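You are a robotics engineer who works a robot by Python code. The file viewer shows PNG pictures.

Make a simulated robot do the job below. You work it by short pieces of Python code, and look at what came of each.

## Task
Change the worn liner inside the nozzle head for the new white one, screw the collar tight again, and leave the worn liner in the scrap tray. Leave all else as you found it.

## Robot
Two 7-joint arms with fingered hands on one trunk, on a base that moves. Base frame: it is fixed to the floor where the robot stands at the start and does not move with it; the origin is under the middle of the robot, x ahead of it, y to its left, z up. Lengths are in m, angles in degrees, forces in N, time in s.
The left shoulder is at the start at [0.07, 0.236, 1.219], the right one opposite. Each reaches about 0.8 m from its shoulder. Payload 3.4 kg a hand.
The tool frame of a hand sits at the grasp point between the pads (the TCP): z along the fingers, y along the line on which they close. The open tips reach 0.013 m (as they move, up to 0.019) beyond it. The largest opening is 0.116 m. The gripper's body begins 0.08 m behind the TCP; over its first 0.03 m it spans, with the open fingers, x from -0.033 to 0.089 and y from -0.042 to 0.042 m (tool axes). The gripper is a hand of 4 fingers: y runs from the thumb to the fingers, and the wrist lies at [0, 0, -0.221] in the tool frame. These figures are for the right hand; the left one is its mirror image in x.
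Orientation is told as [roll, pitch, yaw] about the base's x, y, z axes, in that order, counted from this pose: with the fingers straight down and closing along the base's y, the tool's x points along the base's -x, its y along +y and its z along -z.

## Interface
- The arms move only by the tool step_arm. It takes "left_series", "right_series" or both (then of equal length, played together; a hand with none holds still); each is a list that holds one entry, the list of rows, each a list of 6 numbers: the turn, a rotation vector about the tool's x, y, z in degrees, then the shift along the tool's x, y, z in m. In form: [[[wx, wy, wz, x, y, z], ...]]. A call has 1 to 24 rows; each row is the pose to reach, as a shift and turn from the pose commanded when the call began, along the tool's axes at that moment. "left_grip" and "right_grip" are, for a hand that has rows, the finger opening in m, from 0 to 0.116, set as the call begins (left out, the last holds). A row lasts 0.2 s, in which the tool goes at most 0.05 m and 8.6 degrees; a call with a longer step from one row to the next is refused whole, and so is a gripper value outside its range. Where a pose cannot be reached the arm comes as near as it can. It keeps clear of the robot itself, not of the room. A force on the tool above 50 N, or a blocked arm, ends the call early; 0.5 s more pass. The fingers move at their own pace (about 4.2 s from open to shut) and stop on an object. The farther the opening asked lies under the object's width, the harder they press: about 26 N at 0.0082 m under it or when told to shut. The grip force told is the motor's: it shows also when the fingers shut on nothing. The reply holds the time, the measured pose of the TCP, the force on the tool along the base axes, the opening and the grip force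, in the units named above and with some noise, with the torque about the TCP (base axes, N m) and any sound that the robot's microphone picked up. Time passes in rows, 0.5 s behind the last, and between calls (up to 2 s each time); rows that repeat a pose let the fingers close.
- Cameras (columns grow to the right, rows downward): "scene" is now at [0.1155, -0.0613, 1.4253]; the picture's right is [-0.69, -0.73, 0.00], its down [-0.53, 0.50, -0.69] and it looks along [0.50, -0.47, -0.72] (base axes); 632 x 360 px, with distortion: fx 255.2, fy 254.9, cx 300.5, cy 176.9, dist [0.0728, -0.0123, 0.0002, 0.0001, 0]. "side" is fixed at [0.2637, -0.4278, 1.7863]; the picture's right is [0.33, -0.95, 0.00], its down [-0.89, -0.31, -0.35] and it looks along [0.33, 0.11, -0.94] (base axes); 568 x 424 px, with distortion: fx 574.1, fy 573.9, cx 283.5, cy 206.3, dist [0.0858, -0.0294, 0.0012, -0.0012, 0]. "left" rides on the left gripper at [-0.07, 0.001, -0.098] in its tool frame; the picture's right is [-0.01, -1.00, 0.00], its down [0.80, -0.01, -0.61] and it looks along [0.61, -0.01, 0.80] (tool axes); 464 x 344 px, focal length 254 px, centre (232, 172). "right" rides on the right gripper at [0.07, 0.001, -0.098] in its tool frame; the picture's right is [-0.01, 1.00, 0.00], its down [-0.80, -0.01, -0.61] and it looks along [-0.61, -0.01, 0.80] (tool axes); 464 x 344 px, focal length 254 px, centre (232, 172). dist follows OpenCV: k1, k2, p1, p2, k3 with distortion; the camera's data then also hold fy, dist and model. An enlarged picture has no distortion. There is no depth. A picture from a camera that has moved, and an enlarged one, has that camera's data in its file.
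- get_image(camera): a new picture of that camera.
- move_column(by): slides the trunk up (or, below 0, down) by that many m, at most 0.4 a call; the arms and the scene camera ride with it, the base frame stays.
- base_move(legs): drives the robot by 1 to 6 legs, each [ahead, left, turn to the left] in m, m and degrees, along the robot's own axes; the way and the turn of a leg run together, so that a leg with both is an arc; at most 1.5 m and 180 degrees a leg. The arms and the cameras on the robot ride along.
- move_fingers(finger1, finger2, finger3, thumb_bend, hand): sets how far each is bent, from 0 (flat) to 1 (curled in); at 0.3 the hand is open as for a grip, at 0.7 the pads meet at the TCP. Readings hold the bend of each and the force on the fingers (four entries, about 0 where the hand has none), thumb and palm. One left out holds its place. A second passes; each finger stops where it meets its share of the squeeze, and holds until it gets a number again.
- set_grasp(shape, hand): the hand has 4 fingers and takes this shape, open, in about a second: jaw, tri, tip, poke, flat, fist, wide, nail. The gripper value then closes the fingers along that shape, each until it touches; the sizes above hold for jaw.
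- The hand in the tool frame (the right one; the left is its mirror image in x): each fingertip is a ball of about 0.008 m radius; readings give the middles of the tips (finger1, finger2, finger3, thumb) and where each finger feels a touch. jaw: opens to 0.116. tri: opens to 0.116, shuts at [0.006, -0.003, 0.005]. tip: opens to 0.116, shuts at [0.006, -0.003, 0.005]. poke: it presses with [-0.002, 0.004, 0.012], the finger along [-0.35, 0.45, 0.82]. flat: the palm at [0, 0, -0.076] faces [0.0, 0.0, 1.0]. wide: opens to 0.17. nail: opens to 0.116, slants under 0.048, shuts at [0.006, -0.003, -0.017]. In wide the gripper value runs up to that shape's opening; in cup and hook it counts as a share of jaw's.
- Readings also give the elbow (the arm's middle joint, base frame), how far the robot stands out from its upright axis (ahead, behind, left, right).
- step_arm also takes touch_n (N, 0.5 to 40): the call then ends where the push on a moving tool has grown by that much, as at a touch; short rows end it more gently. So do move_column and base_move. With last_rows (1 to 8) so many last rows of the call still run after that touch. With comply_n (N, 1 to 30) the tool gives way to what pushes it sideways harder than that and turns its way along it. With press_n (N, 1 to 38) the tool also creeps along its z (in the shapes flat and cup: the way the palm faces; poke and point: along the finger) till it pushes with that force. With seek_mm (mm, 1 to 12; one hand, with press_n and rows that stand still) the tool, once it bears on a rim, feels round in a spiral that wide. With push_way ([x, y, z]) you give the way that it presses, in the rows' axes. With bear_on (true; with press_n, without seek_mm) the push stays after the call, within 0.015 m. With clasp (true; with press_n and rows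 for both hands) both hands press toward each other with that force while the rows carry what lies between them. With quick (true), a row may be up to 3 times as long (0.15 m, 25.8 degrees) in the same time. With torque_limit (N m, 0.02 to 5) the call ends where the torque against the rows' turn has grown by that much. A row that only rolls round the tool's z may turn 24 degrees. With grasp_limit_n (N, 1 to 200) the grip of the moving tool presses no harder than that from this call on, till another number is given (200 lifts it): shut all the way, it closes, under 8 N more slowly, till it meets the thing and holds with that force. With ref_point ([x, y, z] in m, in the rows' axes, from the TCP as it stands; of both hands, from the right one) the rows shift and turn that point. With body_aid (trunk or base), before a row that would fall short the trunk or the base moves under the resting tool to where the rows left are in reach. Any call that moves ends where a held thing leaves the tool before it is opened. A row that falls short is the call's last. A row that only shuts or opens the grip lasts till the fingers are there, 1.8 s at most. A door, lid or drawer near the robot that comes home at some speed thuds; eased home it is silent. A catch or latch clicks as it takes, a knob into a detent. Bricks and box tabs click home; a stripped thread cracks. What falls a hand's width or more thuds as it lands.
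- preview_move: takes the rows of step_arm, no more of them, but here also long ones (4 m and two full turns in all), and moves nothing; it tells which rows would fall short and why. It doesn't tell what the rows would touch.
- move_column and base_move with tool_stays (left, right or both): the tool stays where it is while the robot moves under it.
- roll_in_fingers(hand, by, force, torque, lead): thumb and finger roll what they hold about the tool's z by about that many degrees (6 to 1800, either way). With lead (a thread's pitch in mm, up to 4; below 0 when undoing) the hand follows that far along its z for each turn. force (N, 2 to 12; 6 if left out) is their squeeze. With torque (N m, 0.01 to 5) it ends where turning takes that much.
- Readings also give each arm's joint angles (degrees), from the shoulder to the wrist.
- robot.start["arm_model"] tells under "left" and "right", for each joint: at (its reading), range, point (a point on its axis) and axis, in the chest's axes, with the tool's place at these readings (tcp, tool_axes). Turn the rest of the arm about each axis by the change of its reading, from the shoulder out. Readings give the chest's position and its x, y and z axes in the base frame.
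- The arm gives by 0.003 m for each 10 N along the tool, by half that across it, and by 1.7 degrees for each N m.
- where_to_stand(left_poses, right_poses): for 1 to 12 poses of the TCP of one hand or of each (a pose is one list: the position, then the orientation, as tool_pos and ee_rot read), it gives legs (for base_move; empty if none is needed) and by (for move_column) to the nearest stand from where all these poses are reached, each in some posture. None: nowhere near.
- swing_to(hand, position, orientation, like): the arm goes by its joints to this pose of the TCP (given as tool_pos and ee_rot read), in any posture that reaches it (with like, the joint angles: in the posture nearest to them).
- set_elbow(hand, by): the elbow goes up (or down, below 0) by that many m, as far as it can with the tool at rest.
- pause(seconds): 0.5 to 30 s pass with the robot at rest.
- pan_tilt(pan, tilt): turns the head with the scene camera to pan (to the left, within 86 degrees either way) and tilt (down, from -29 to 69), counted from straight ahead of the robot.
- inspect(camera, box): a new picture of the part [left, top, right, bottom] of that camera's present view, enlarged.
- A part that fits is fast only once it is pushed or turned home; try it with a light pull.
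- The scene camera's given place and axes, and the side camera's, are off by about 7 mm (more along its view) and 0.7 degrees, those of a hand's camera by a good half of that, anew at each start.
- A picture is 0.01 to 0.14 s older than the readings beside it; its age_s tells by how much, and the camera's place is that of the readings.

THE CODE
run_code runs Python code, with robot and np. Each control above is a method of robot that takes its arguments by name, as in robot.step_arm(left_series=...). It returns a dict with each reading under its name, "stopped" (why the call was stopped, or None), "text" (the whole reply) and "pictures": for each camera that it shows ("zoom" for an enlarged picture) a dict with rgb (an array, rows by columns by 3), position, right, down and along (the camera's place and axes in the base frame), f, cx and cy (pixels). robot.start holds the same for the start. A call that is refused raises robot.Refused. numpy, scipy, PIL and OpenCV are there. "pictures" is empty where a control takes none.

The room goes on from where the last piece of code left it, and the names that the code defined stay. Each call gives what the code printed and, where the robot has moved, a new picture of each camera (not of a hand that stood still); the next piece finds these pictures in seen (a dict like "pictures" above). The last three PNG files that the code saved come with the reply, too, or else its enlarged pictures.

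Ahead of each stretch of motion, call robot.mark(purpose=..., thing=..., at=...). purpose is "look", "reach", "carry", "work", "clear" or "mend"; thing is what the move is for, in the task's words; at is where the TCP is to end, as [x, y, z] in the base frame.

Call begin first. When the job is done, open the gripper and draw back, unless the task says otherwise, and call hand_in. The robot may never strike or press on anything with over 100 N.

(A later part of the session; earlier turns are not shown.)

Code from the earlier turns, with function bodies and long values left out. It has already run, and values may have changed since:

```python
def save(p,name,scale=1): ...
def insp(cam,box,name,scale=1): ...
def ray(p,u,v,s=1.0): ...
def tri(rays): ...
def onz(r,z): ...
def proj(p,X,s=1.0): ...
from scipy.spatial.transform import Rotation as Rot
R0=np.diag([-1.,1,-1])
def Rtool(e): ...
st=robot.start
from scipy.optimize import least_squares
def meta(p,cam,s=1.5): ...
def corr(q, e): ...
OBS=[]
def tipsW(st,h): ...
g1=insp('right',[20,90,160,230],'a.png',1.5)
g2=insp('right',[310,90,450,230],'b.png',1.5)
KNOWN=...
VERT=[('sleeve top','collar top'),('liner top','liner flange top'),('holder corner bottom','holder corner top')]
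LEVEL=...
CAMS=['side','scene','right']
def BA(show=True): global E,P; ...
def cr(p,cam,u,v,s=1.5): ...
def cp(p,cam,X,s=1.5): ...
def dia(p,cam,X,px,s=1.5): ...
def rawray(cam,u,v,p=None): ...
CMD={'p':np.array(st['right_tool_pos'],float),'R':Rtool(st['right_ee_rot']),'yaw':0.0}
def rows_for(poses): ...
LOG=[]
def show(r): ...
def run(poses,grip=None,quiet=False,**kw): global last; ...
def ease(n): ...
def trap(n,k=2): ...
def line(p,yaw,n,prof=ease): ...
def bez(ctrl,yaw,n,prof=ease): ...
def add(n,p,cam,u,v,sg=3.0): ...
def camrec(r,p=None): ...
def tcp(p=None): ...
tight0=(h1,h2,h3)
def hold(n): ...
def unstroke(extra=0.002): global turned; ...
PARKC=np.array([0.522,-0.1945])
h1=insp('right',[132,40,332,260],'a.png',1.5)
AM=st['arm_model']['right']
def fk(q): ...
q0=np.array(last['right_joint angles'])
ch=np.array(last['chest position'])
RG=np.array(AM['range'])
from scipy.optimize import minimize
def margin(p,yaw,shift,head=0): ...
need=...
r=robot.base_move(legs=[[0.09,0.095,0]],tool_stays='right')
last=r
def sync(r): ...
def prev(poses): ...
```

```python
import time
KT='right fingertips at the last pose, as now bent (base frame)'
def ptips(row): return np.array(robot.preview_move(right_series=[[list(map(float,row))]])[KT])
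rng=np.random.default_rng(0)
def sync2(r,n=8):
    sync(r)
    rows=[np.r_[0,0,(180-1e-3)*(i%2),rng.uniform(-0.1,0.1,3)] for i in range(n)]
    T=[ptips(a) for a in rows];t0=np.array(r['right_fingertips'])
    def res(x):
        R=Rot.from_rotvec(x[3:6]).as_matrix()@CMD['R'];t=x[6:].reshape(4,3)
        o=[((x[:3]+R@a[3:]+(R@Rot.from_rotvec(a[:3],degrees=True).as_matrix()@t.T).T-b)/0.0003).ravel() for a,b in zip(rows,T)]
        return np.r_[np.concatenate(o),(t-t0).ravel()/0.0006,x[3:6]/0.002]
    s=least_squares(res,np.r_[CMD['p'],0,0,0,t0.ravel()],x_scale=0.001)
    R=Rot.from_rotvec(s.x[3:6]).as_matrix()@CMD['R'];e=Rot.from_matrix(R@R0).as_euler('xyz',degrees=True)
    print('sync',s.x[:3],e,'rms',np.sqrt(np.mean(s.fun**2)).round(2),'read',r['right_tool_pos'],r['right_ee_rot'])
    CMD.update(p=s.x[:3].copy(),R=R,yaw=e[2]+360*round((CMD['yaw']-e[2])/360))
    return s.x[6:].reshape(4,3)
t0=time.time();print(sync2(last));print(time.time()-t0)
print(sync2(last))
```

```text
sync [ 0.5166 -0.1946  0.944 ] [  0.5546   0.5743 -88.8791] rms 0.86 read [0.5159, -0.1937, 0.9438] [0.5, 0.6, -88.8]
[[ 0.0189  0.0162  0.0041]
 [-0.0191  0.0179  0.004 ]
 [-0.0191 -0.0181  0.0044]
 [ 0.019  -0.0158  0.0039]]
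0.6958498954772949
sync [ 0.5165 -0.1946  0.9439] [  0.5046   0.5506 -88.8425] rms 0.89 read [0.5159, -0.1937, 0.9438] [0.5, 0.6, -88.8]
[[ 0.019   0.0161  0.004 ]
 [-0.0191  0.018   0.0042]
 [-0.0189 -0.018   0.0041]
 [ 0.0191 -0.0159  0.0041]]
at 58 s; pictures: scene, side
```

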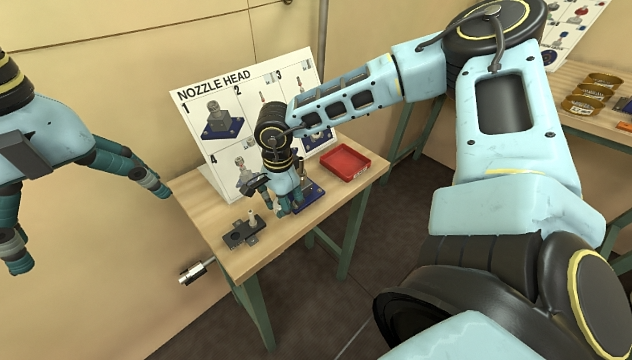

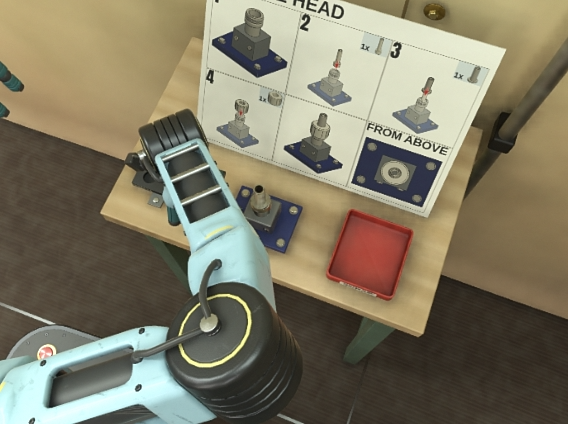

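```python
PARKC=np.array([0.521,-0.193])
lin=lambda n:np.arange(1,n+1)/n
def short(r): return any('out of reach' in k for k in r)
r=run(line([*PARKC,0.906],270,5))
if not short(r) and r['stopped'] is None:
    r=run(line([*PARKC,0.895],270,8,lin),touch_n=2.5)
    sync2(r)
h1=insp('right',[132,40,332,260],'a.png',1.5)
h2=insp('scene',[225,155,345,250],'b.png',1.5)
```

```text
t 60.0 pos [0.5216, -0.1925, 0.9048] rot [0.2, -0.1, -89.8] F [0.1, -0.3, -0.7] M [0.03, 0.0, -0.01] w 0.0199 gf 19.6 stop None
   ff [20.1, 22.2, 24.1, 0.0, 23.0, 0.0] tips [[0.0194, 0.0167, 0.0037], [-0.0195, 0.0179, 0.0038], [-0.0187, -0.0177, 0.0045], [0.0183, -0.0157, 0.0036]] j [-54.4, 128.0, 29.0, 111.8, -79.6, 53.9, -135.2] chest [0.0916, 0.0938, 1.2189]
   extra {'right_touch': [[0.015, 0.0129, 0.0043], [-0.0147, 0.0147, 0.0034], [-0.0146, -0.014, 0.0032], [0.0148, -0.0128, 0.0044]], "right joints allow a turn about the tool's z of": [310.0, -30.0]}
t 62.3 pos [0.5209, -0.1936, 0.8978] rot [0.1, 0.0, -89.8] F [-0.5, 0.5, 0.1] M [0.02, 0.0, -0.03] w 0.0198 gf 22.2 stop stopped in row 8 (right hand): the force on the tool changed by as much as was asked; the commanded pose now lies on the row's line, as far along as the tool got
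   ff [22.5, 22.8, 25.1, 0.1, 22.2, 0.0] tips [[0.0197, 0.0163, 0.0047], [-0.0195, 0.0179, 0.0038], [-0.0187, -0.0177, 0.0045], [0.0193, -0.0142, 0.0041]] j [-55.6, 128.5, 28.9, 111.2, -80.0, 52.8, -135.1] chest [0.0917, 0.0939, 1.2188]
   extra {'right_touch': [[0.0153, 0.0131, 0.0037], [-0.0148, 0.0162, 0.0036], [-0.0149, -0.0147, 0.0039], [0.0154, -0.0124, 0.0037]], "right joints allow a turn about the tool's z of": [310.0, -30.0], 'stopped in row 8 (right hand)': "the force on the tool changed by as much as was asked; the commanded pose now lies on the row's line, as far along as the tool got"}
sync [ 0.521  -0.193   0.8975] [  0.0337   0.0238 -89.9216] rms 0.74 read [0.5209, -0.1936, 0.8978] [0.1, 0.0, -89.8]
at 62 s; pictures: scene, right, side, a.png, b.png
```

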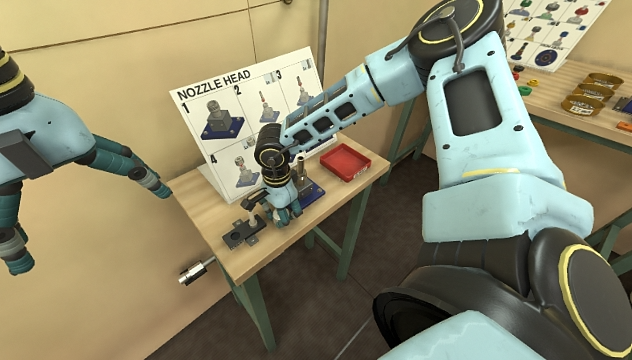

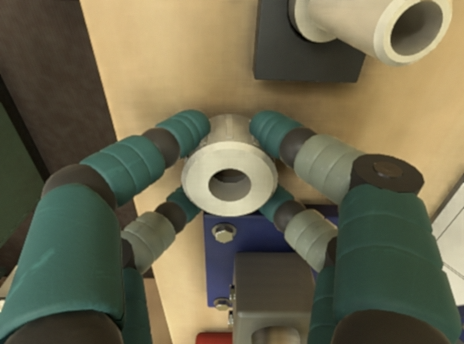

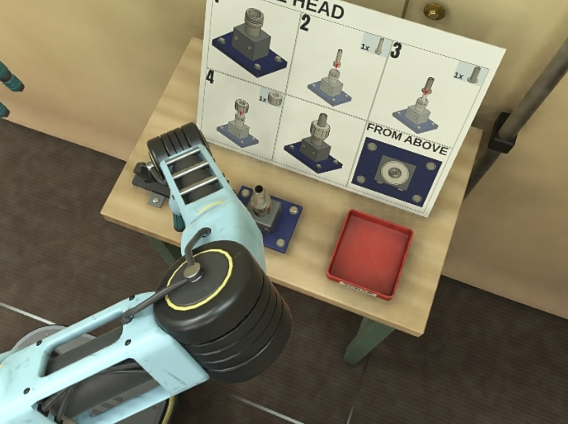

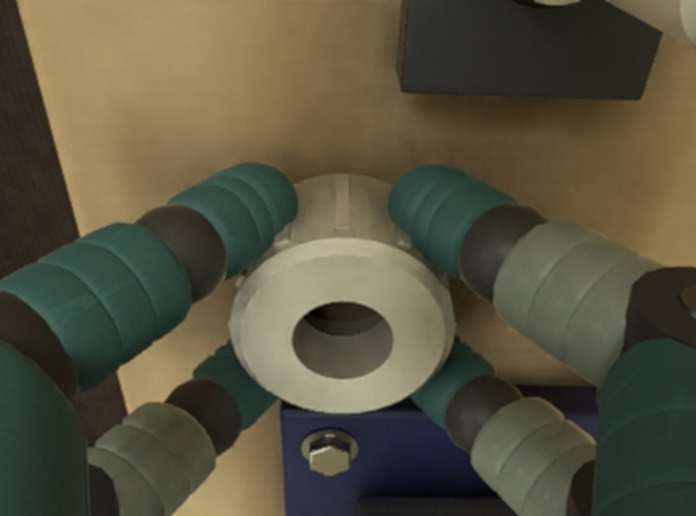

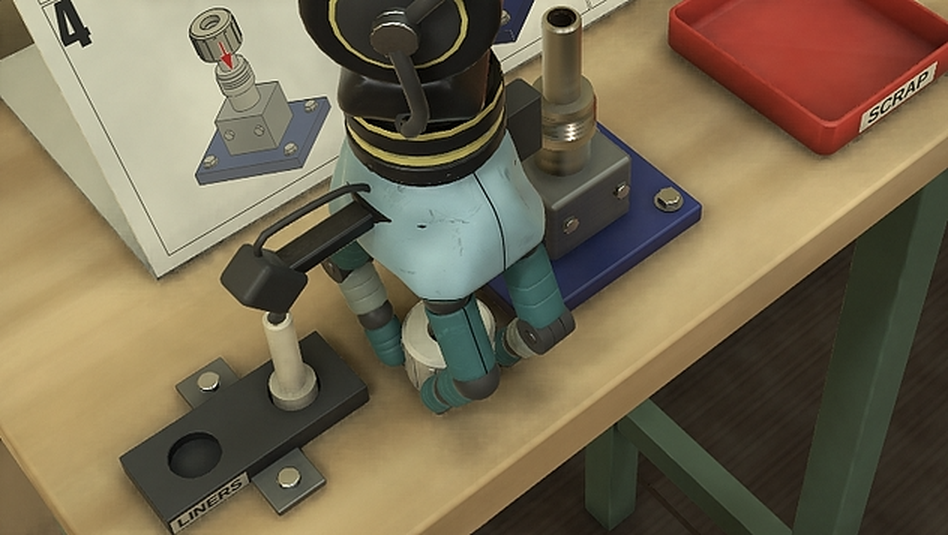

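```python
ZC_PARK=CMD['p'][2]
l1=insp('right',[244,0,464,130],'a.png',1.5);l1b=insp('right',[184,200,344,344],'c.png',1.5);l1pose=(CMD['p'].copy(),CMD['R'].copy())
robot.mark(purpose='clear',thing='collar',at=[0.53,-0.23,1.045])
r=run(hold(3)+bez([[*PARKC,1.0],[*PARKC,1.045],[0.53,-0.225,1.048]],265,8),grip=0.040)
robot.mark(purpose='reach',thing='nozzle sleeve',at=[0.5455,-0.291,1.008])
r=robot.set_grasp(shape='tri',hand='right');last=r;show(r)
h2=insp('scene',[225,125,365,250],'b.png',1.5)
print(sync2(r))
```

```text
t 65.6 pos [0.5296, -0.2245, 1.0468] rot [-0.1, 0.3, -94.8] F [0.5, -0.5, -0.7] M [-0.02, -0.02, 0.04] w 0.0417 gf 0.1 stop None
   ff [0.0, 0.0, 0.0, 0.0, 0.0, 0.0] tips [[0.0187, 0.0283, 0.0043], [-0.019, 0.0286, 0.004], [-0.0181, -0.0281, 0.0036], [0.0185, -0.0287, 0.0038]] j [-33.2, 120.9, 30.8, 109.5, -67.3, 75.9, -141.7] chest [0.0915, 0.0935, 1.2189]
   extra {"right joints allow a turn about the tool's z of": [330.0, -30.0]}
t 66.5 pos [0.5298, -0.2244, 1.0469] rot [-0.1, 0.2, -94.8] F [-0.4, 0.3, 0.7] M [0.03, 0.02, 0.0] w 0.1145 gf 0.1 stop None
   ff [0.0, 0.1, 0.1, 0.1, 0.0, 0.1] tips [[0.0186, 0.0653, 0.0055], [-0.0182, 0.0648, 0.0057], [-0.0189, -0.0653, 0.0049], [0.0185, -0.0648, 0.0053]] j [-33.2, 121.0, 30.8, 109.5, -67.4, 75.9, -141.6] chest [0.0915, 0.0938, 1.2189]
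sync [ 0.53   -0.2249  1.0479] [  0.0103   0.0628 -95.0558] rms 0.92 read [0.5298, -0.2244, 1.0469] [-0.1, 0.2, -94.8]
[[ 0.0189  0.0651  0.0054]
 [-0.0191  0.0651  0.0054]
 [-0.0188 -0.065   0.0053]
 [ 0.0193 -0.065   0.0053]]
at 67 s; pictures: scene, right, side, a.png, c.png, b.png
```

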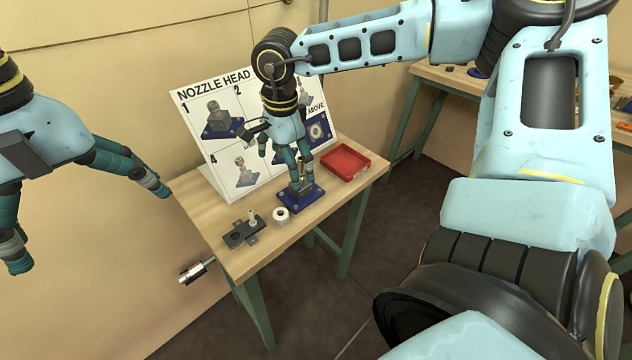

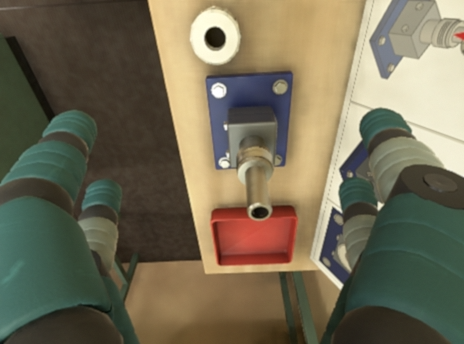

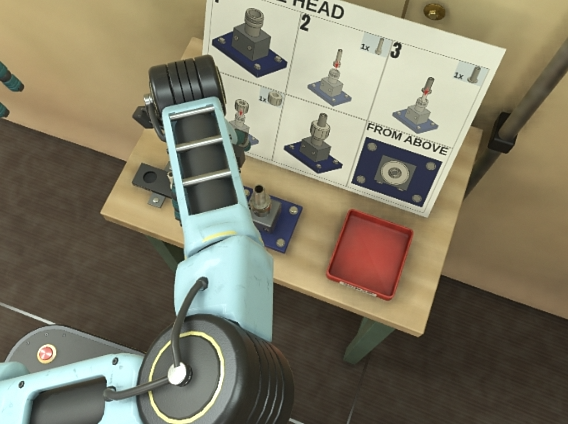

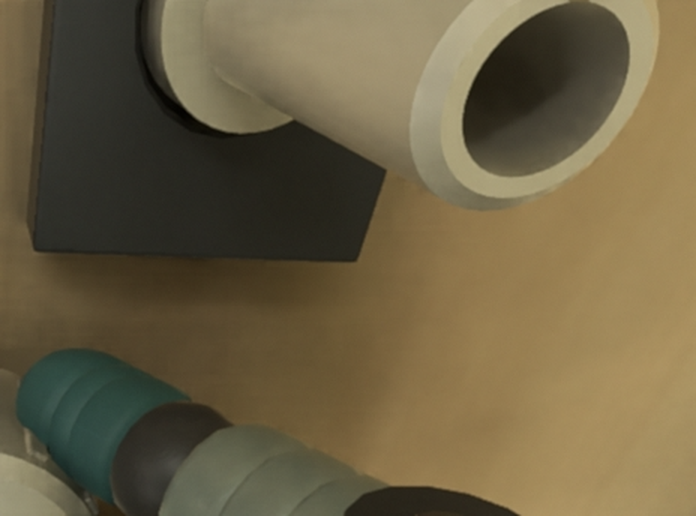

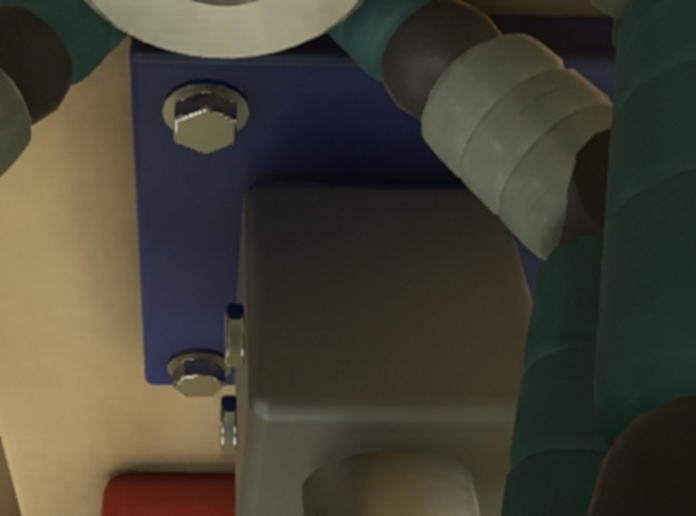

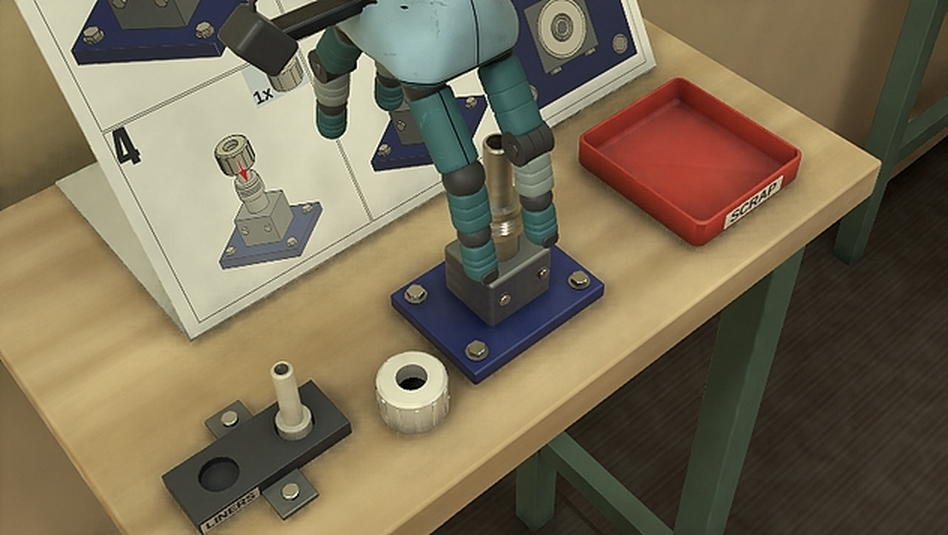

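```python
k1=insp('right',[170,60,340,230],'a.png',1.5);k1pose=(CMD['p'].copy(),CMD['R'].copy())
r=run(line([0.5455,-0.2914,1.042],265,14),grip=0.036)
print(sync2(r))
k2=insp('right',[112,40,352,240],'b.png',1.5);k2pose=(CMD['p'].copy(),CMD['R'].copy())
h2=insp('scene',[250,115,370,220],'c.png',1.5)
```

```text
t 69.7 pos [0.5461, -0.292, 1.042] rot [-0.1, 0.3, -94.8] F [0.3, 0.5, -0.2] M [0.03, -0.01, -0.01] w 0.0356 gf 0.1 stop None
   ff [0.1, 0.0, 0.0, 0.0, 0.0, 0.1] tips [[0.0193, 0.0264, 0.0052], [-0.0187, 0.0259, 0.0051], [-0.0194, -0.0262, 0.0049], [0.0194, -0.0273, 0.0054]] j [-33.1, 116.6, 27.6, 100.3, -69.2, 78.2, -153.2] chest [0.0915, 0.0935, 1.2189]
   extra {"right joints allow a turn about the tool's z of": [340.0, -20.0]}
sync [ 0.5454 -0.2912  1.042 ] [ -0.0606  -0.1136 -95.0533] rms 0.94 read [0.5461, -0.292, 1.042] [-0.1, 0.3, -94.8]
[[ 0.019   0.0261  0.0052]
 [-0.0191  0.026   0.0051]
 [-0.019  -0.0258  0.0051]
 [ 0.0191 -0.0261  0.0052]]
at 70 s; pictures: scene, right, side, a.png, b.png, c.png
```

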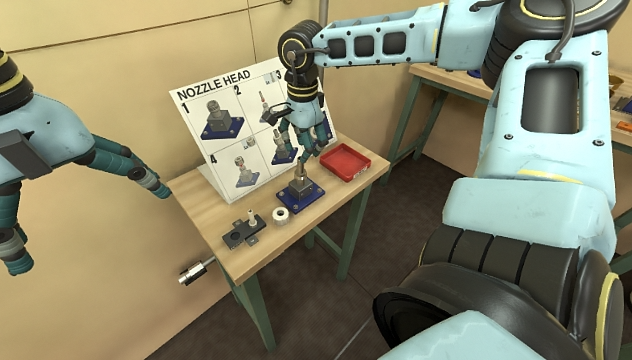

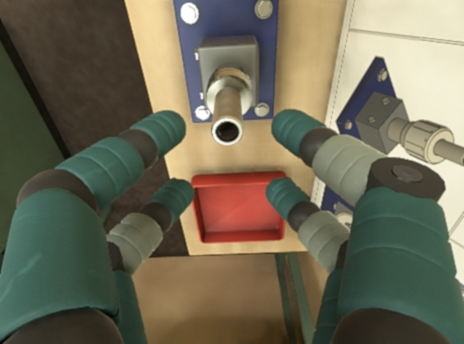

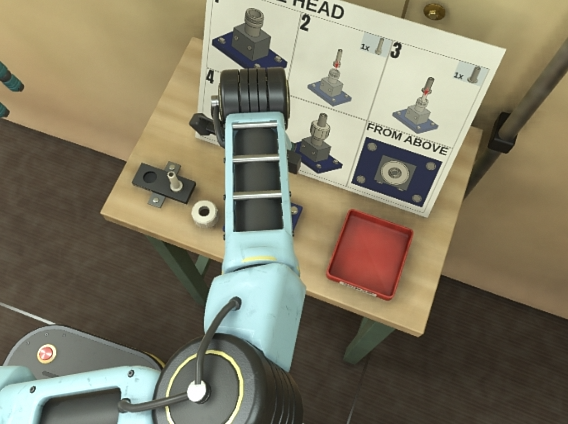

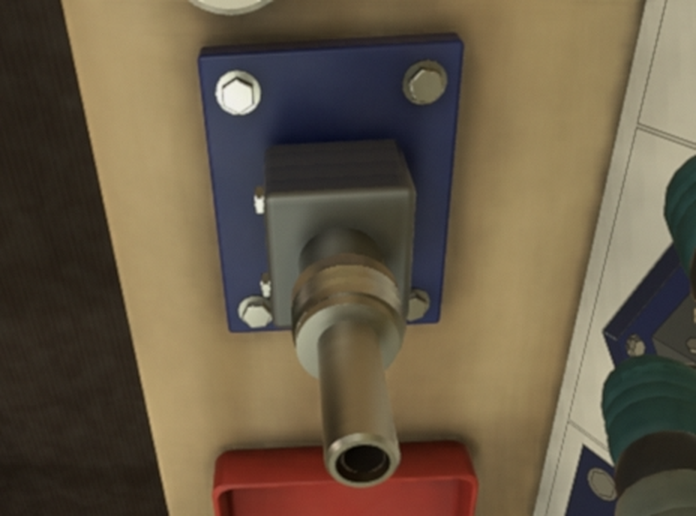

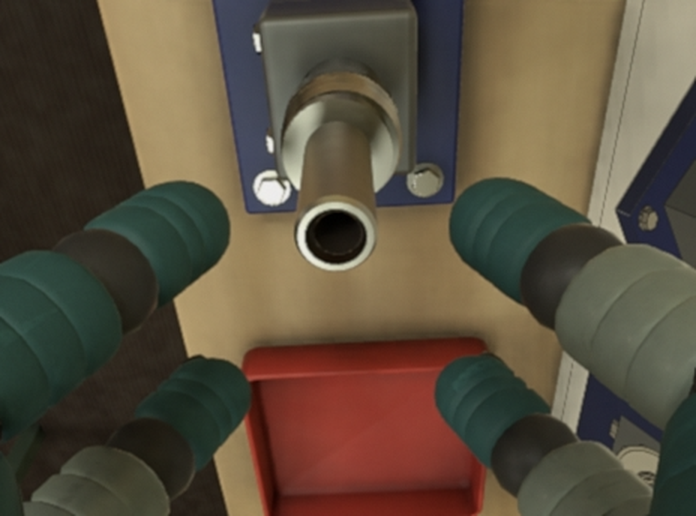

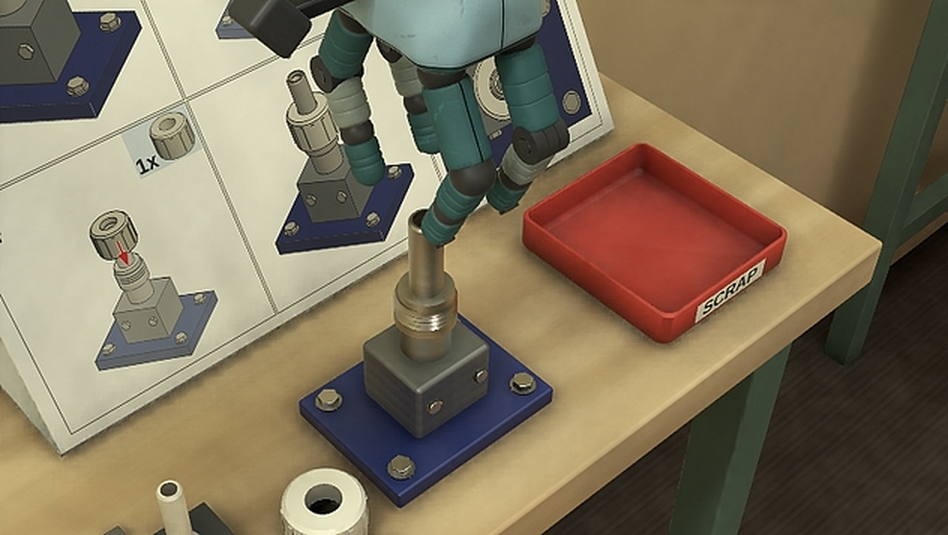

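```python
k3=insp('right',[150,0,310,150],'a.png',1.5)
Mn=np.array([[-0.0083,-0.7953,-0.6061],[1.0,-0.0081,-0.0032],[-0.0023,-0.6062,0.7954]]);U,_,Vt=np.linalg.svd(Mn);Mn=U@Vt
tn=np.array([0.07,0.001,-0.098])
def hcam(p,pose,e=None):
    pos,R=pose;M=R@Mn
    q=dict(position=pos+R@tn,right=M[:,0],down=M[:,1],along=M[:,2],f=p['f'],cx=p['cx'],cy=p['cy'],s=1.5,cam='right')
    return corr(q,E['right'] if e is None else e)
POSE={'start':(np.array(st['right_tool_pos']),Rtool([0,0,0])),'hover':(np.array([0.5451,-0.2836,1.0412]),Rtool([0.05,0.1,-29.7])),
 'tight':(np.array([0.5455,-0.2858,0.9792]),Rtool([-0.05,0.05,-35.8])),'y144':(np.array([0.5459,-0.2860,0.9797]),Rtool([0,0,143.8])),'l1':l1pose,'k1':k1pose,'k2':k2pose}
HO=[]
for n,q,u,v,sg in OBS:
    if q['cam']=='right':
        z=q['position'][2];HO.append((n,'start' if z>1.18 else 'hover' if z>1.12 else 'tight',q,u,v,sg*0.6))
for n,u,v in [('bolt far-right',451,72),('bolt near-right',595,347),('bolt far-left',90,345)]: HO.append((n,'y144',tight0[2],u,v,2))
for n,u,v in [('bolt near-left(+y)',236,95),('bolt far-left',426,83),('bolt near-right',255,315),('sleeve top',363,464)]: HO.append((n,'k1',k1,u,v,2))
for n,u,v in [('bolt near-right',271,191),('bolt far-right',426,184),('sleeve top',336,235)]: HO.append((n,'k2',k2,u,v,2))
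for n,u,v in [('bolt near-left(+y)',205,134),('bolt near-right',196,385)]: HO.append((n,'l1',l1b,u,v,2))
HO.append(('holder corner top','l1',l1,35,250,2));HO.append(('liner top','l1',l1,543,93,4))
for n,k,p,u,v,sg in HO: print(k,n,(proj(hcam(p,POSE[k]),P[n],1.5)-[u,v]).round(1))
for n in ['bolt near-left(+y)','bolt far-left','bolt near-right','bolt far-right','sleeve top']: print(n,proj(hcam(k3,k2pose),P[n],1.5))
```

```text
start sleeve top [ 0.9 -1.9]
start bolt near-left(+y) [1.7 0.5]
start bolt near-right [ 1.9 -0.1]
start bolt far-right [ 1.2 -0.4]
start side bolt L [0.2 0.5]
start side bolt R [-0.5 -0.4]
start collar top [-0.3 -1.2]
start plate corner top [ 1.5 -1.1]
hover sleeve top [-0.1  6.1]
hover collar top [-0.1  5.3]
hover bolt far-left [-1.1  3.5]
hover bolt near-left(+y) [-1.6  5.9]
hover bolt near-right [0.6 4.6]
hover side bolt L [-0.8  4.5]
hover side bolt R [-0.6  5.7]
hover holder bolt far [-3.4  8.2]
tight sleeve top [-7. -1.]
tight bolt far-left [-6.1  5.2]
tight bolt near-left(+y) [-6.9  9.9]
tight bolt near-right [-1.4  5.3]
y144 bolt far-right [-2.1  7.6]
y144 bolt near-right [-2.2  2.9]
y144 bolt far-left [3.7 2.5]
k1 bolt near-left(+y) [2.6 4.6]
k1 bolt far-left [-1.1  6.1]
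k1 bolt near-right [3.1 1.9]
k1 sleeve top [ 3.3 -2.4]
k2 bolt near-right [2.5 4. ]
k2 bolt far-right [0.6 3. ]
k2 sleeve top [5.6 8.8]
l1 bolt near-left(+y) [-0.8 -3.8]
l1 bolt near-right [ 3.2 -2.8]
l1 holder corner top [-7.9 20.7]
l1 liner top [-40.7  44.7]
bolt near-left(+y) [209.0713  56.4735]
bolt far-left [465.0233  39.732 ]
bolt near-right [255.5101 397.7523]
bolt far-right [459.5905 386.9594]
sleeve top [346.3321 462.7528]
at 70 s; pictures: a.png
```

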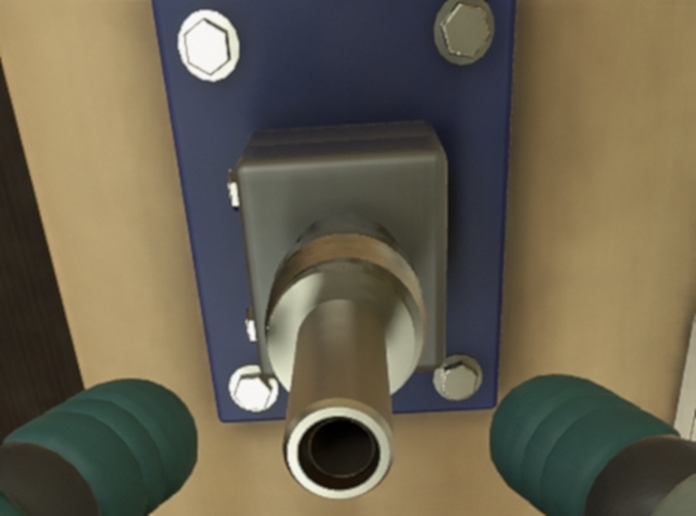

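```python
for n,u,v in [('bolt near-left(+y)',206,47),('bolt far-left',466,31),('bolt near-right',252,392),('bolt far-right',459,381),('sleeve top',338,452)]: HO.append((n,'k2',k3,u,v,2))
FO=[o for o in OBS if o[1]['cam']!='right']
TIPO=[(np.array([0.019,-0.066,0.005]),g1,272,155,15),(np.array([-0.019,-0.066,0.005]),g1,376,390,12),(np.array([0.019,0.066,0.005]),g2,398,142,15),(np.array([-0.019,0.066,0.005]),g2,305,381,12)]
def BA2(show=True):
    global E,P,DP
    names=sorted(P);ks=sorted({o[1] for o in HO})
    x0=np.concatenate([E[c] for c in CAMS]+[P[n] for n in names]+[np.zeros(6)]*len(ks));o0=18+3*len(names)
    def un(x): return {c:x[6*i:6*i+6] for i,c in enumerate(CAMS)},{n:x[18+3*i:21+3*i] for i,n in enumerate(names)},{k:x[o0+6*i:o0+6*i+6] for i,k in enumerate(ks)}
    def res(x):
        E,P,D=un(x);r=[]
        ps={k:(POSE[k][0]+D[k][:3],Rot.from_rotvec(D[k][3:]).as_matrix()@POSE[k][1]) for k in ks}
        for n,q,u,v,sg in FO: r+=list((proj(corr(q,E[q['cam']]),P[n],1.5)-[u,v])/(sg*0.7))
        for X,q,u,v,sg in KNOWN:
            if q['cam']!='right': r+=list((proj(corr(q,E[q['cam']]),X,1.5)-[u,v])/(sg*1.5))
        for n,k,p,u,v,sg in HO: r+=list((proj(hcam(p,ps[k],E['right']),P[n],1.5)-[u,v])/sg)
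        for X,p,u,v,sg in TIPO: r+=list((proj(hcam(p,(np.zeros(3),np.eye(3)),E['right']),X,1.5)-[u,v])/sg)
        for a,b in VERT: r+=list((P[a]-P[b])[:2]/0.0003)
        for a,b in LEVEL: r.append((P[a]-P[b])[2]/0.0002)
        r+=list((np.mean([P[n] for n in names if n.startswith('bolt')],0)-P['sleeve top'])[:2]/0.0003)
        for c in CAMS: r+=list(E[c]/((0.55 if c=='right' else 1)*np.array([.005,.005,.008,.008,.008,.008])))
        for k in ks: r+=list(D[k]/np.array([.0007]*3+[.002]*3))
        return np.array(r)
    s=least_squares(res,x0,x_scale=0.01,loss='soft_l1',f_scale=2,max_nfev=12)
    E,P,DP=un(s.x);SE,SD,_=un(np.sqrt(np.diag(np.linalg.inv(s.jac.T@s.jac))))
    if show:
        print('cost',s.cost,len(s.fun))
        for c in CAMS: print(c,E[c][:3]*1000,np.degrees(E[c][3:]),SE[c][:3]*1000)
        for n in names: print(n,P[n],(SD[n]*1000).round(1))
        for k in ks: print(k,(DP[k][:3]*1000).round(2),np.degrees(DP[k][3:]).round(2))
BA2()
I=(np.zeros(3),np.eye(3))
for y in(-0.026,0,0.026): print(proj(hcam(k3,I),[0.019,y,0.005],1.5),proj(hcam(k2,I),[0.019,y,0.005],1.5),proj(hcam(k2,I),[-0.019,y,0.005],1.5))
```

```text
cost 22.807670083636516 246
side [-5.5106  2.0199 -2.4339] [ 0.2366 -0.1492  0.2212] [2.3824 2.3387 2.5592]
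scene [ 1.7399 -5.7468  3.7656] [ 0.7143 -0.2159 -0.1562] [2.4618 2.6551 2.1966]
right [ 0.068  -2.5968  4.7732] [ 0.1242  0.27   -0.0964] [0.5337 0.7279 0.8986]
bolt far-left [ 0.5772 -0.2438  0.8959] [0.4 0.4 1.2]
bolt far-right [ 0.5741 -0.3302  0.8959] [0.5 0.5 1.2]
bolt near-left(+y) [ 0.5172 -0.2416  0.896 ] [0.4 0.4 1.2]
bolt near-right [ 0.514  -0.3278  0.8959] [0.4 0.4 1.2]
collar top [ 0.5456 -0.2854  0.9851] [0.4 0.4 1.2]
holder bolt far [ 0.5841 -0.1068  0.8857] [0.8 0.8 1.6]
holder bolt near [ 0.5203 -0.1043  0.8858] [0.8 0.8 1.6]
holder corner bottom [ 0.5311 -0.1545  0.8797] [0.6 0.6 1.6]
holder corner top [ 0.531  -0.1544  0.8907] [0.6 0.6 1.5]
holder corner top2 [ 0.5734 -0.0566  0.8907] [0.9 0.8 1.5]
hole2 [ 0.5533 -0.0802  0.8905] [1.  0.9 2. ]
liner flange top [ 0.5513 -0.1303  0.8969] [0.8 0.6 1.7]
liner top [ 0.5514 -0.1303  0.9437] [0.8 0.6 1.4]
plate corner top [ 0.5059 -0.2303  0.8901] [0.7 0.6 1.6]
side bolt L [ 0.5212 -0.2686  0.9159] [0.5 0.5 1.3]
side bolt R [ 0.5201 -0.3009  0.9159] [0.5 0.5 1.3]
sleeve top [ 0.5455 -0.2854  1.0175] [0.4 0.4 1.1]
hover [-0.22  0.2   0.41] [ 0.06  0.02 -0.03]
k1 [ 0.3  -0.21 -0.46] [-0.03  0.01  0.01]
k2 [ 0.48 -0.42  0.52] [0.07 0.07 0.02]
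l1 [-0.14 -0.   -0.3 ] [-0.02 -0.    0.04]
start [-0.03  0.41  0.23] [ 0.05 -0.02  0.03]
tight [-0.34 -0.45 -0.13] [ 0.01 -0.02 -0.01]
y144 [ 0.16  0.61 -0.21] [ 0.02 -0.   -0.01]
[133.7398 439.3024] [182.1733 226.2137] [212.0748 397.8377]
[344.1483 438.0194] [339.9978 225.2513] [342.2329 396.992 ]
[554.4023 436.7373] [497.7063 224.2897] [472.3121 396.1468]
at 70 s; pictures: none, as the robot has not moved
```

```python
AX=P['sleeve top'][:2].copy();YW=235;RW=Rtool([0,0,YW]);PIN=np.array([0.019,0,0.005])
def at(xy,z,off=PIN): return np.array([xy[0],xy[1],z])-RW@off
PARKS=np.array([0.595,-0.185]);TRAY=np.array([0.548,-0.458]);NEW=P['liner top'][:2].copy()
for nm,xy,z in(('parkS',PARKS,0.912),('tray',TRAY,0.925),('new',NEW,0.93)):
    print(nm,prev([(at(AX,1.07),YW),(at(xy,1.07),YW),(at(xy,1.0),YW),(at(xy,z),YW)])['text'].split('\n')[0])
tg=at(AX,1.008)-[0.0004,-0.0003,0]
robot.mark(purpose='reach',thing='nozzle sleeve',at=tg.round(4).tolist())
ps=bez([tg+[0,0,0.034],tg+[0,0,0.028],tg],YW,8)
ps=[(p,265+(YW-265)*s) for (p,_),s in zip(ps,[0.12,0.37,0.63,0.86,0.97,1,1,1])]
r=run(ps,grip=0.030)
def pose(): return (CMD['p'].copy(),CMD['R'].copy())
BOX=[152,30,312,190]
k4=insp('right',BOX,'a.png',1.5);k4pose=pose()
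SB=[262,135,342,205]
h2=insp('scene',SB,'b.png',1.5)
print('expect sleeve top at',proj(hcam(k4,I),[0.019,0,0.005-(1.0175-1.008)],1.5),'per mm x',proj(hcam(k4,I),[0.020,0,0.005-(1.0175-1.008)],1.5))
```

```text
parkS every row is in reach
tray every row is in reach
new every row is in reach
t 71.7 pos [0.5341, -0.3015, 1.0113] rot [-0.3, 0.0, -124.9] F [-0.7, -0.4, -0.1] M [-0.01, -0.03, 0.0] w 0.0308 gf 0.1 stop None
   ff [0.0, 0.0, 0.0, 0.0, 0.0, 0.0] tips [[0.0199, 0.0236, 0.0041], [-0.0186, 0.0231, 0.0051], [-0.0189, -0.0231, 0.0037], [0.0189, -0.0222, 0.0036]] j [-32.3, 114.4, 23.0, 102.7, -71.9, 74.8, -123.3] chest [0.0917, 0.094, 1.218]
   extra {"right joints allow a turn about the tool's z of": [310.0, -50.0]}
expect sleeve top at [337.5511 349.7946] per mm x [337.4523 342.6025]
at 72 s; pictures: scene, right, side, a.png, b.png
```

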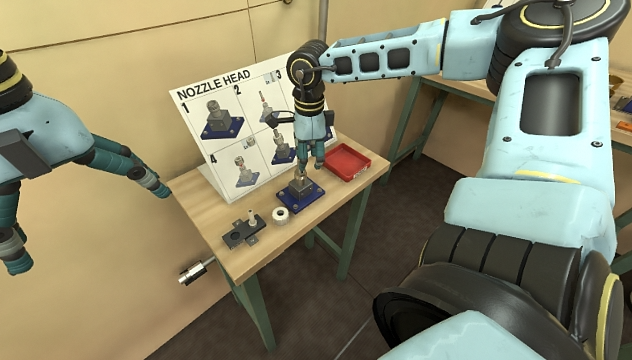

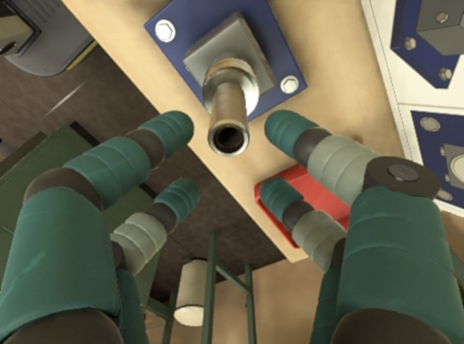

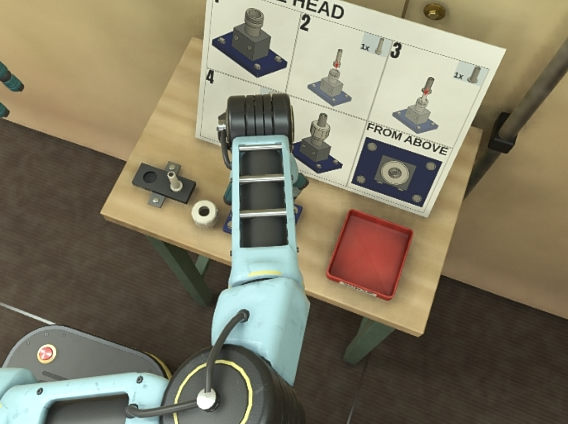

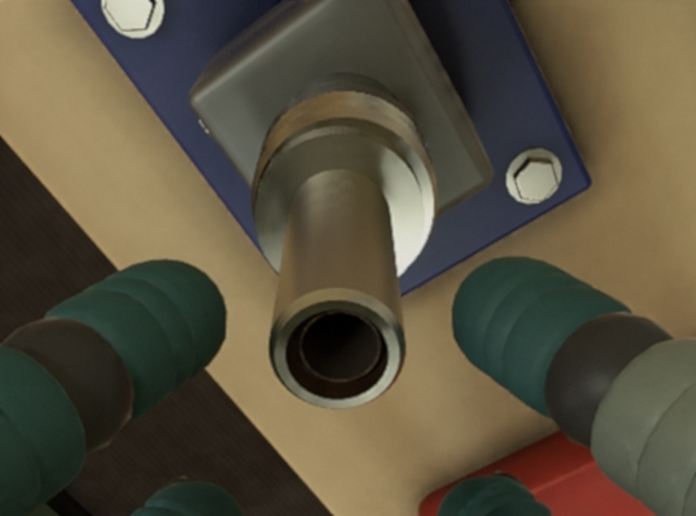

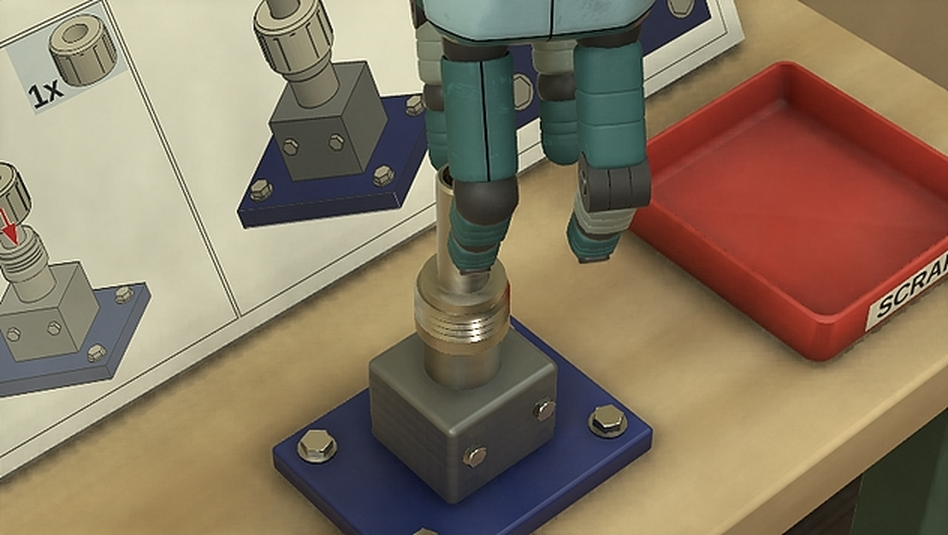

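```python
SLV_PICK=CMD['p'].copy();seated=(k4,h2)
r=run(hold(1),grip=0.0,grasp_limit_n=14)
k5=insp('right',BOX,'c.png',1.5)
ff=r['right_finger forces']
if r['stopped'] is None and ff[0]>4 and max(ff[3],ff[4])>4:
    robot.mark(purpose='carry',thing='nozzle sleeve',at=at(PARKS,0.914).round(4).tolist())
    r=run(line(SLV_PICK+[0,0,0.054],YW,8),touch_n=8)
    if r['stopped']: sync2(r)
k6=insp('right',BOX,'a.png',1.5)
h2=insp('scene',[262,120,342,190],'b.png',1.5)
```

```text
t 73.7 pos [0.534, -0.3015, 1.011] rot [-0.3, 0.0, -124.9] F [0.0, 0.4, 0.0] M [0.01, 0.02, 0.0] w 0.0078 gf 13.7 stop None
   ff [12.7, 0.0, 0.1, 0.0, 12.7, 0.0] tips [[0.0185, 0.0145, 0.0048], [-0.0188, 0.005, 0.0026], [-0.0186, -0.0044, 0.0038], [0.0191, -0.0119, 0.0038]] j [-32.4, 114.4, 23.0, 102.8, -71.9, 74.7, -123.3] chest [0.0917, 0.0939, 1.218]
   extra {'left_mean force': [0.08, -0.07, 0.04], 'right_mean force': [-0.21, -0.05, 0.04], 'right_touch': [[0.0194, 0.0093, 0.0038], None, None, [0.018, -0.0065, 0.0041]], "right joints allow a turn about the tool's z of": [310.0, -50.0]}
t 76.6 pos [0.5343, -0.3008, 1.0673] rot [-0.3, 0.0, -124.9] F [1.3, 0.5, -0.2] M [-0.01, 0.0, 0.01] w 0.0078 gf 14.6 stop None
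   ff [13.1, 0.1, 0.0, 0.1, 13.2, 0.0] tips [[0.0185, 0.0146, 0.0036], [-0.0188, 0.005, 0.0026], [-0.0186, -0.0044, 0.0038], [0.0191, -0.0119, 0.0038]] j [-26.0, 115.2, 24.6, 101.3, -68.3, 82.4, -124.4] chest [0.0917, 0.094, 1.218]
   extra {'right_touch': [[0.0192, 0.0095, 0.0035], None, None, [0.0183, -0.0069, 0.0043]], "right joints allow a turn about the tool's z of": [310.0, -50.0]}
at 77 s; pictures: scene, right, side, c.png, a.png, b.png
```

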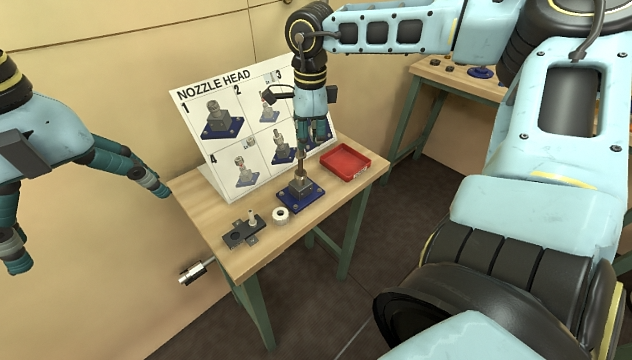

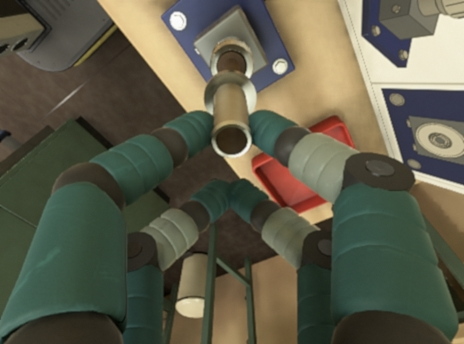

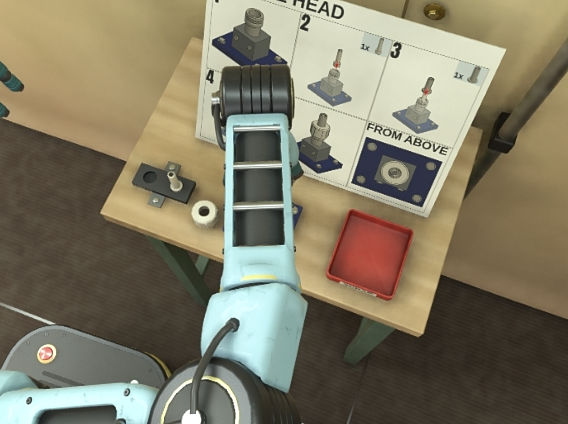

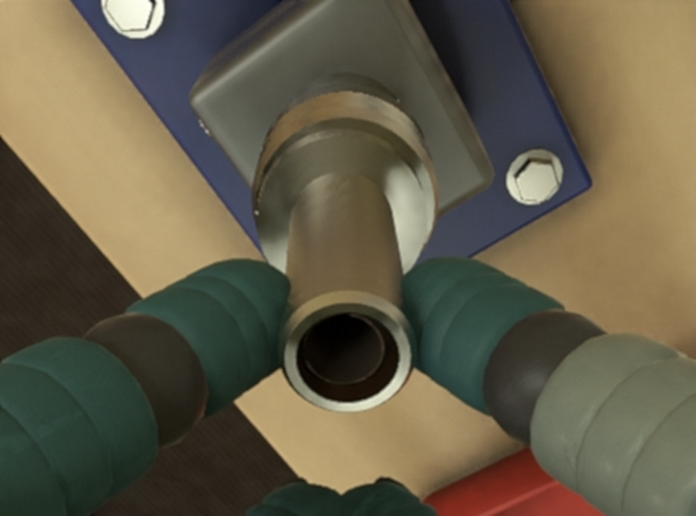

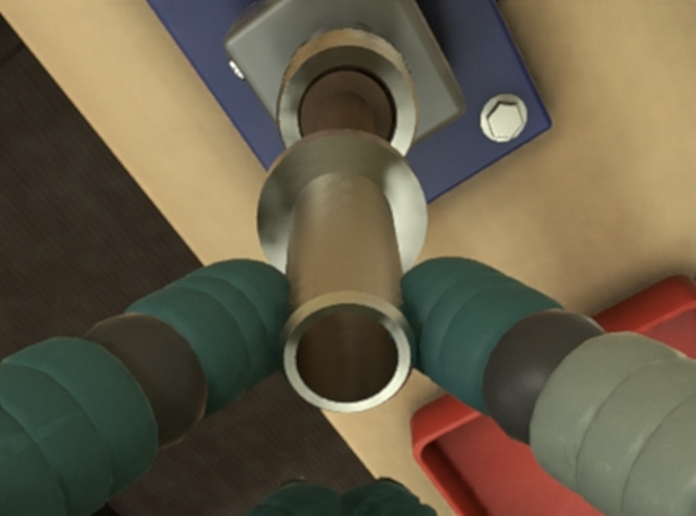

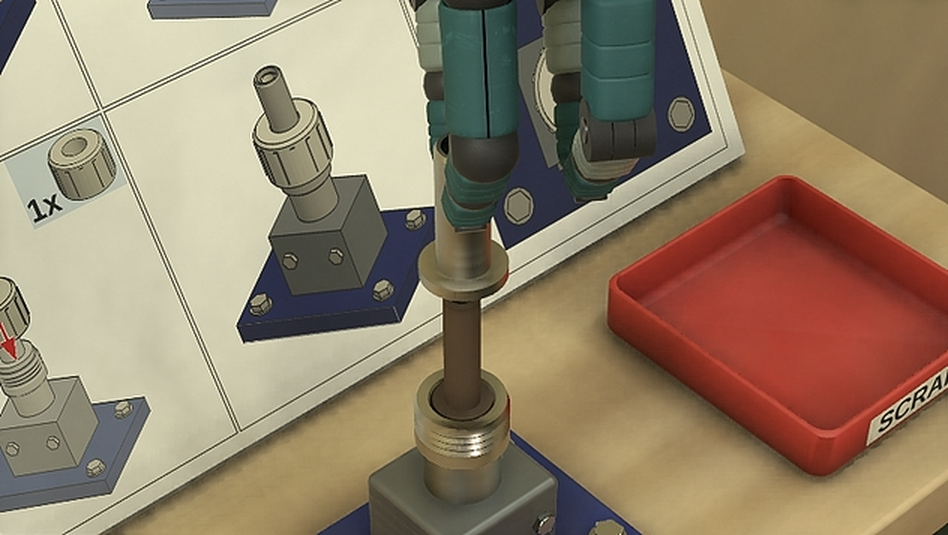

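```python
def onaxis(rr,xy):
    o,d=rr;t=((np.array(xy)-o[:2])@d[:2])/(d[:2]@d[:2]);return o+t*d
worn_scene=h2;worn_hand=k6
for n,uv in {'neck top':(463,399),'liner top':(462,292),'flange bottom':(464,270)}.items(): print(n,onaxis(cr(h2,'scene',*uv),AX))
print('ref sleeve top',onaxis(cr(seated[1],'scene',463,180),AX),'bolts',onz(cr(seated[1],'scene',317,441),0.8959),onz(cr(seated[1],'scene',608,416),0.8959))
print('neck top (hand cam)',onaxis(ray(hcam(k6,pose()),347,119,1.5),AX))
e=at(PARKS,0.923)
r=run(bez([at(PARKS,1.075),at(PARKS,1.04),e],YW,11))
if not short(r) and r['stopped'] is None:
    r=run(line(at(PARKS,0.910),YW,10,lin),touch_n=1.8)
    sync2(r)
k7=insp('right',BOX,'a.png',1.5)
h2=insp('scene',[225,160,325,245],'b.png',1.5)
```

```text
neck top [ 0.5453 -0.2856  0.9706]
liner top [ 0.5455 -0.2854  1.0177]
flange bottom [ 0.5451 -0.2858  1.0268]
ref sleeve top [ 0.5453 -0.2856  1.0167] bolts [ 0.5781 -0.245   0.8959] [ 0.5153 -0.3293  0.8959]
neck top (hand cam) [ 0.5464 -0.286   0.9685]
t 79.3 pos [0.584, -0.2009, 0.9279] rot [0.0, 0.0, -124.8] F [0.2, -0.5, 0.2] M [-0.01, -0.02, 0.03] w 0.0078 gf 13.8 stop None
   ff [13.1, 0.0, 0.0, 0.1, 13.1, 0.0] tips [[0.0185, 0.0146, 0.0036], [-0.0188, 0.005, 0.0026], [-0.0186, -0.0044, 0.0038], [0.0191, -0.0119, 0.0038]] j [-57.1, 136.5, 31.6, 95.6, -65.9, 56.1, -112.6] chest [0.0922, 0.0944, 1.2179]
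   extra {'right_touch': [[0.0194, 0.0083, 0.0042], None, None, [0.0181, -0.0074, 0.0037]], "right joints allow a turn about the tool's z of": [290.0, -60.0]}
t 81.3 pos [0.5839, -0.1996, 0.9224] rot [0.0, 0.1, -124.8] F [-0.3, -0.2, 0.8] M [0.05, 0.0, 0.0] w 0.0074 gf 13.8 stop stopped in row 8 (right hand): the force on the tool changed by as much as was asked; the commanded pose now lies on the row's line, as far along as the tool got
   ff [14.6, 0.0, 0.1, 0.0, 14.1, 0.0] tips [[0.0192, 0.0132, 0.0032], [-0.0188, 0.005, 0.0026], [-0.0186, -0.0044, 0.0038], [0.0194, -0.0131, 0.0048]] j [-57.9, 136.6, 31.4, 95.5, -66.2, 55.2, -112.5] chest [0.0921, 0.0944, 1.2179]
   extra {'right_touch': [[0.0189, 0.0077, 0.0044], None, None, [0.0186, -0.0077, 0.0056]], "right joints allow a turn about the tool's z of": [290.0, -60.0], 'stopped in row 8 (right hand)': "the force on the tool changed by as much as was asked; the commanded pose now lies on the row's line, as far along as the tool got"}
sync [ 0.5843 -0.2006  0.9219] [  -0.0291   -0.0669 -124.9068] rms 0.87 read [0.5839, -0.1996, 0.9224] [0.0, 0.1, -124.8]
at 81 s; pictures: scene, right, side, a.png, b.png
```

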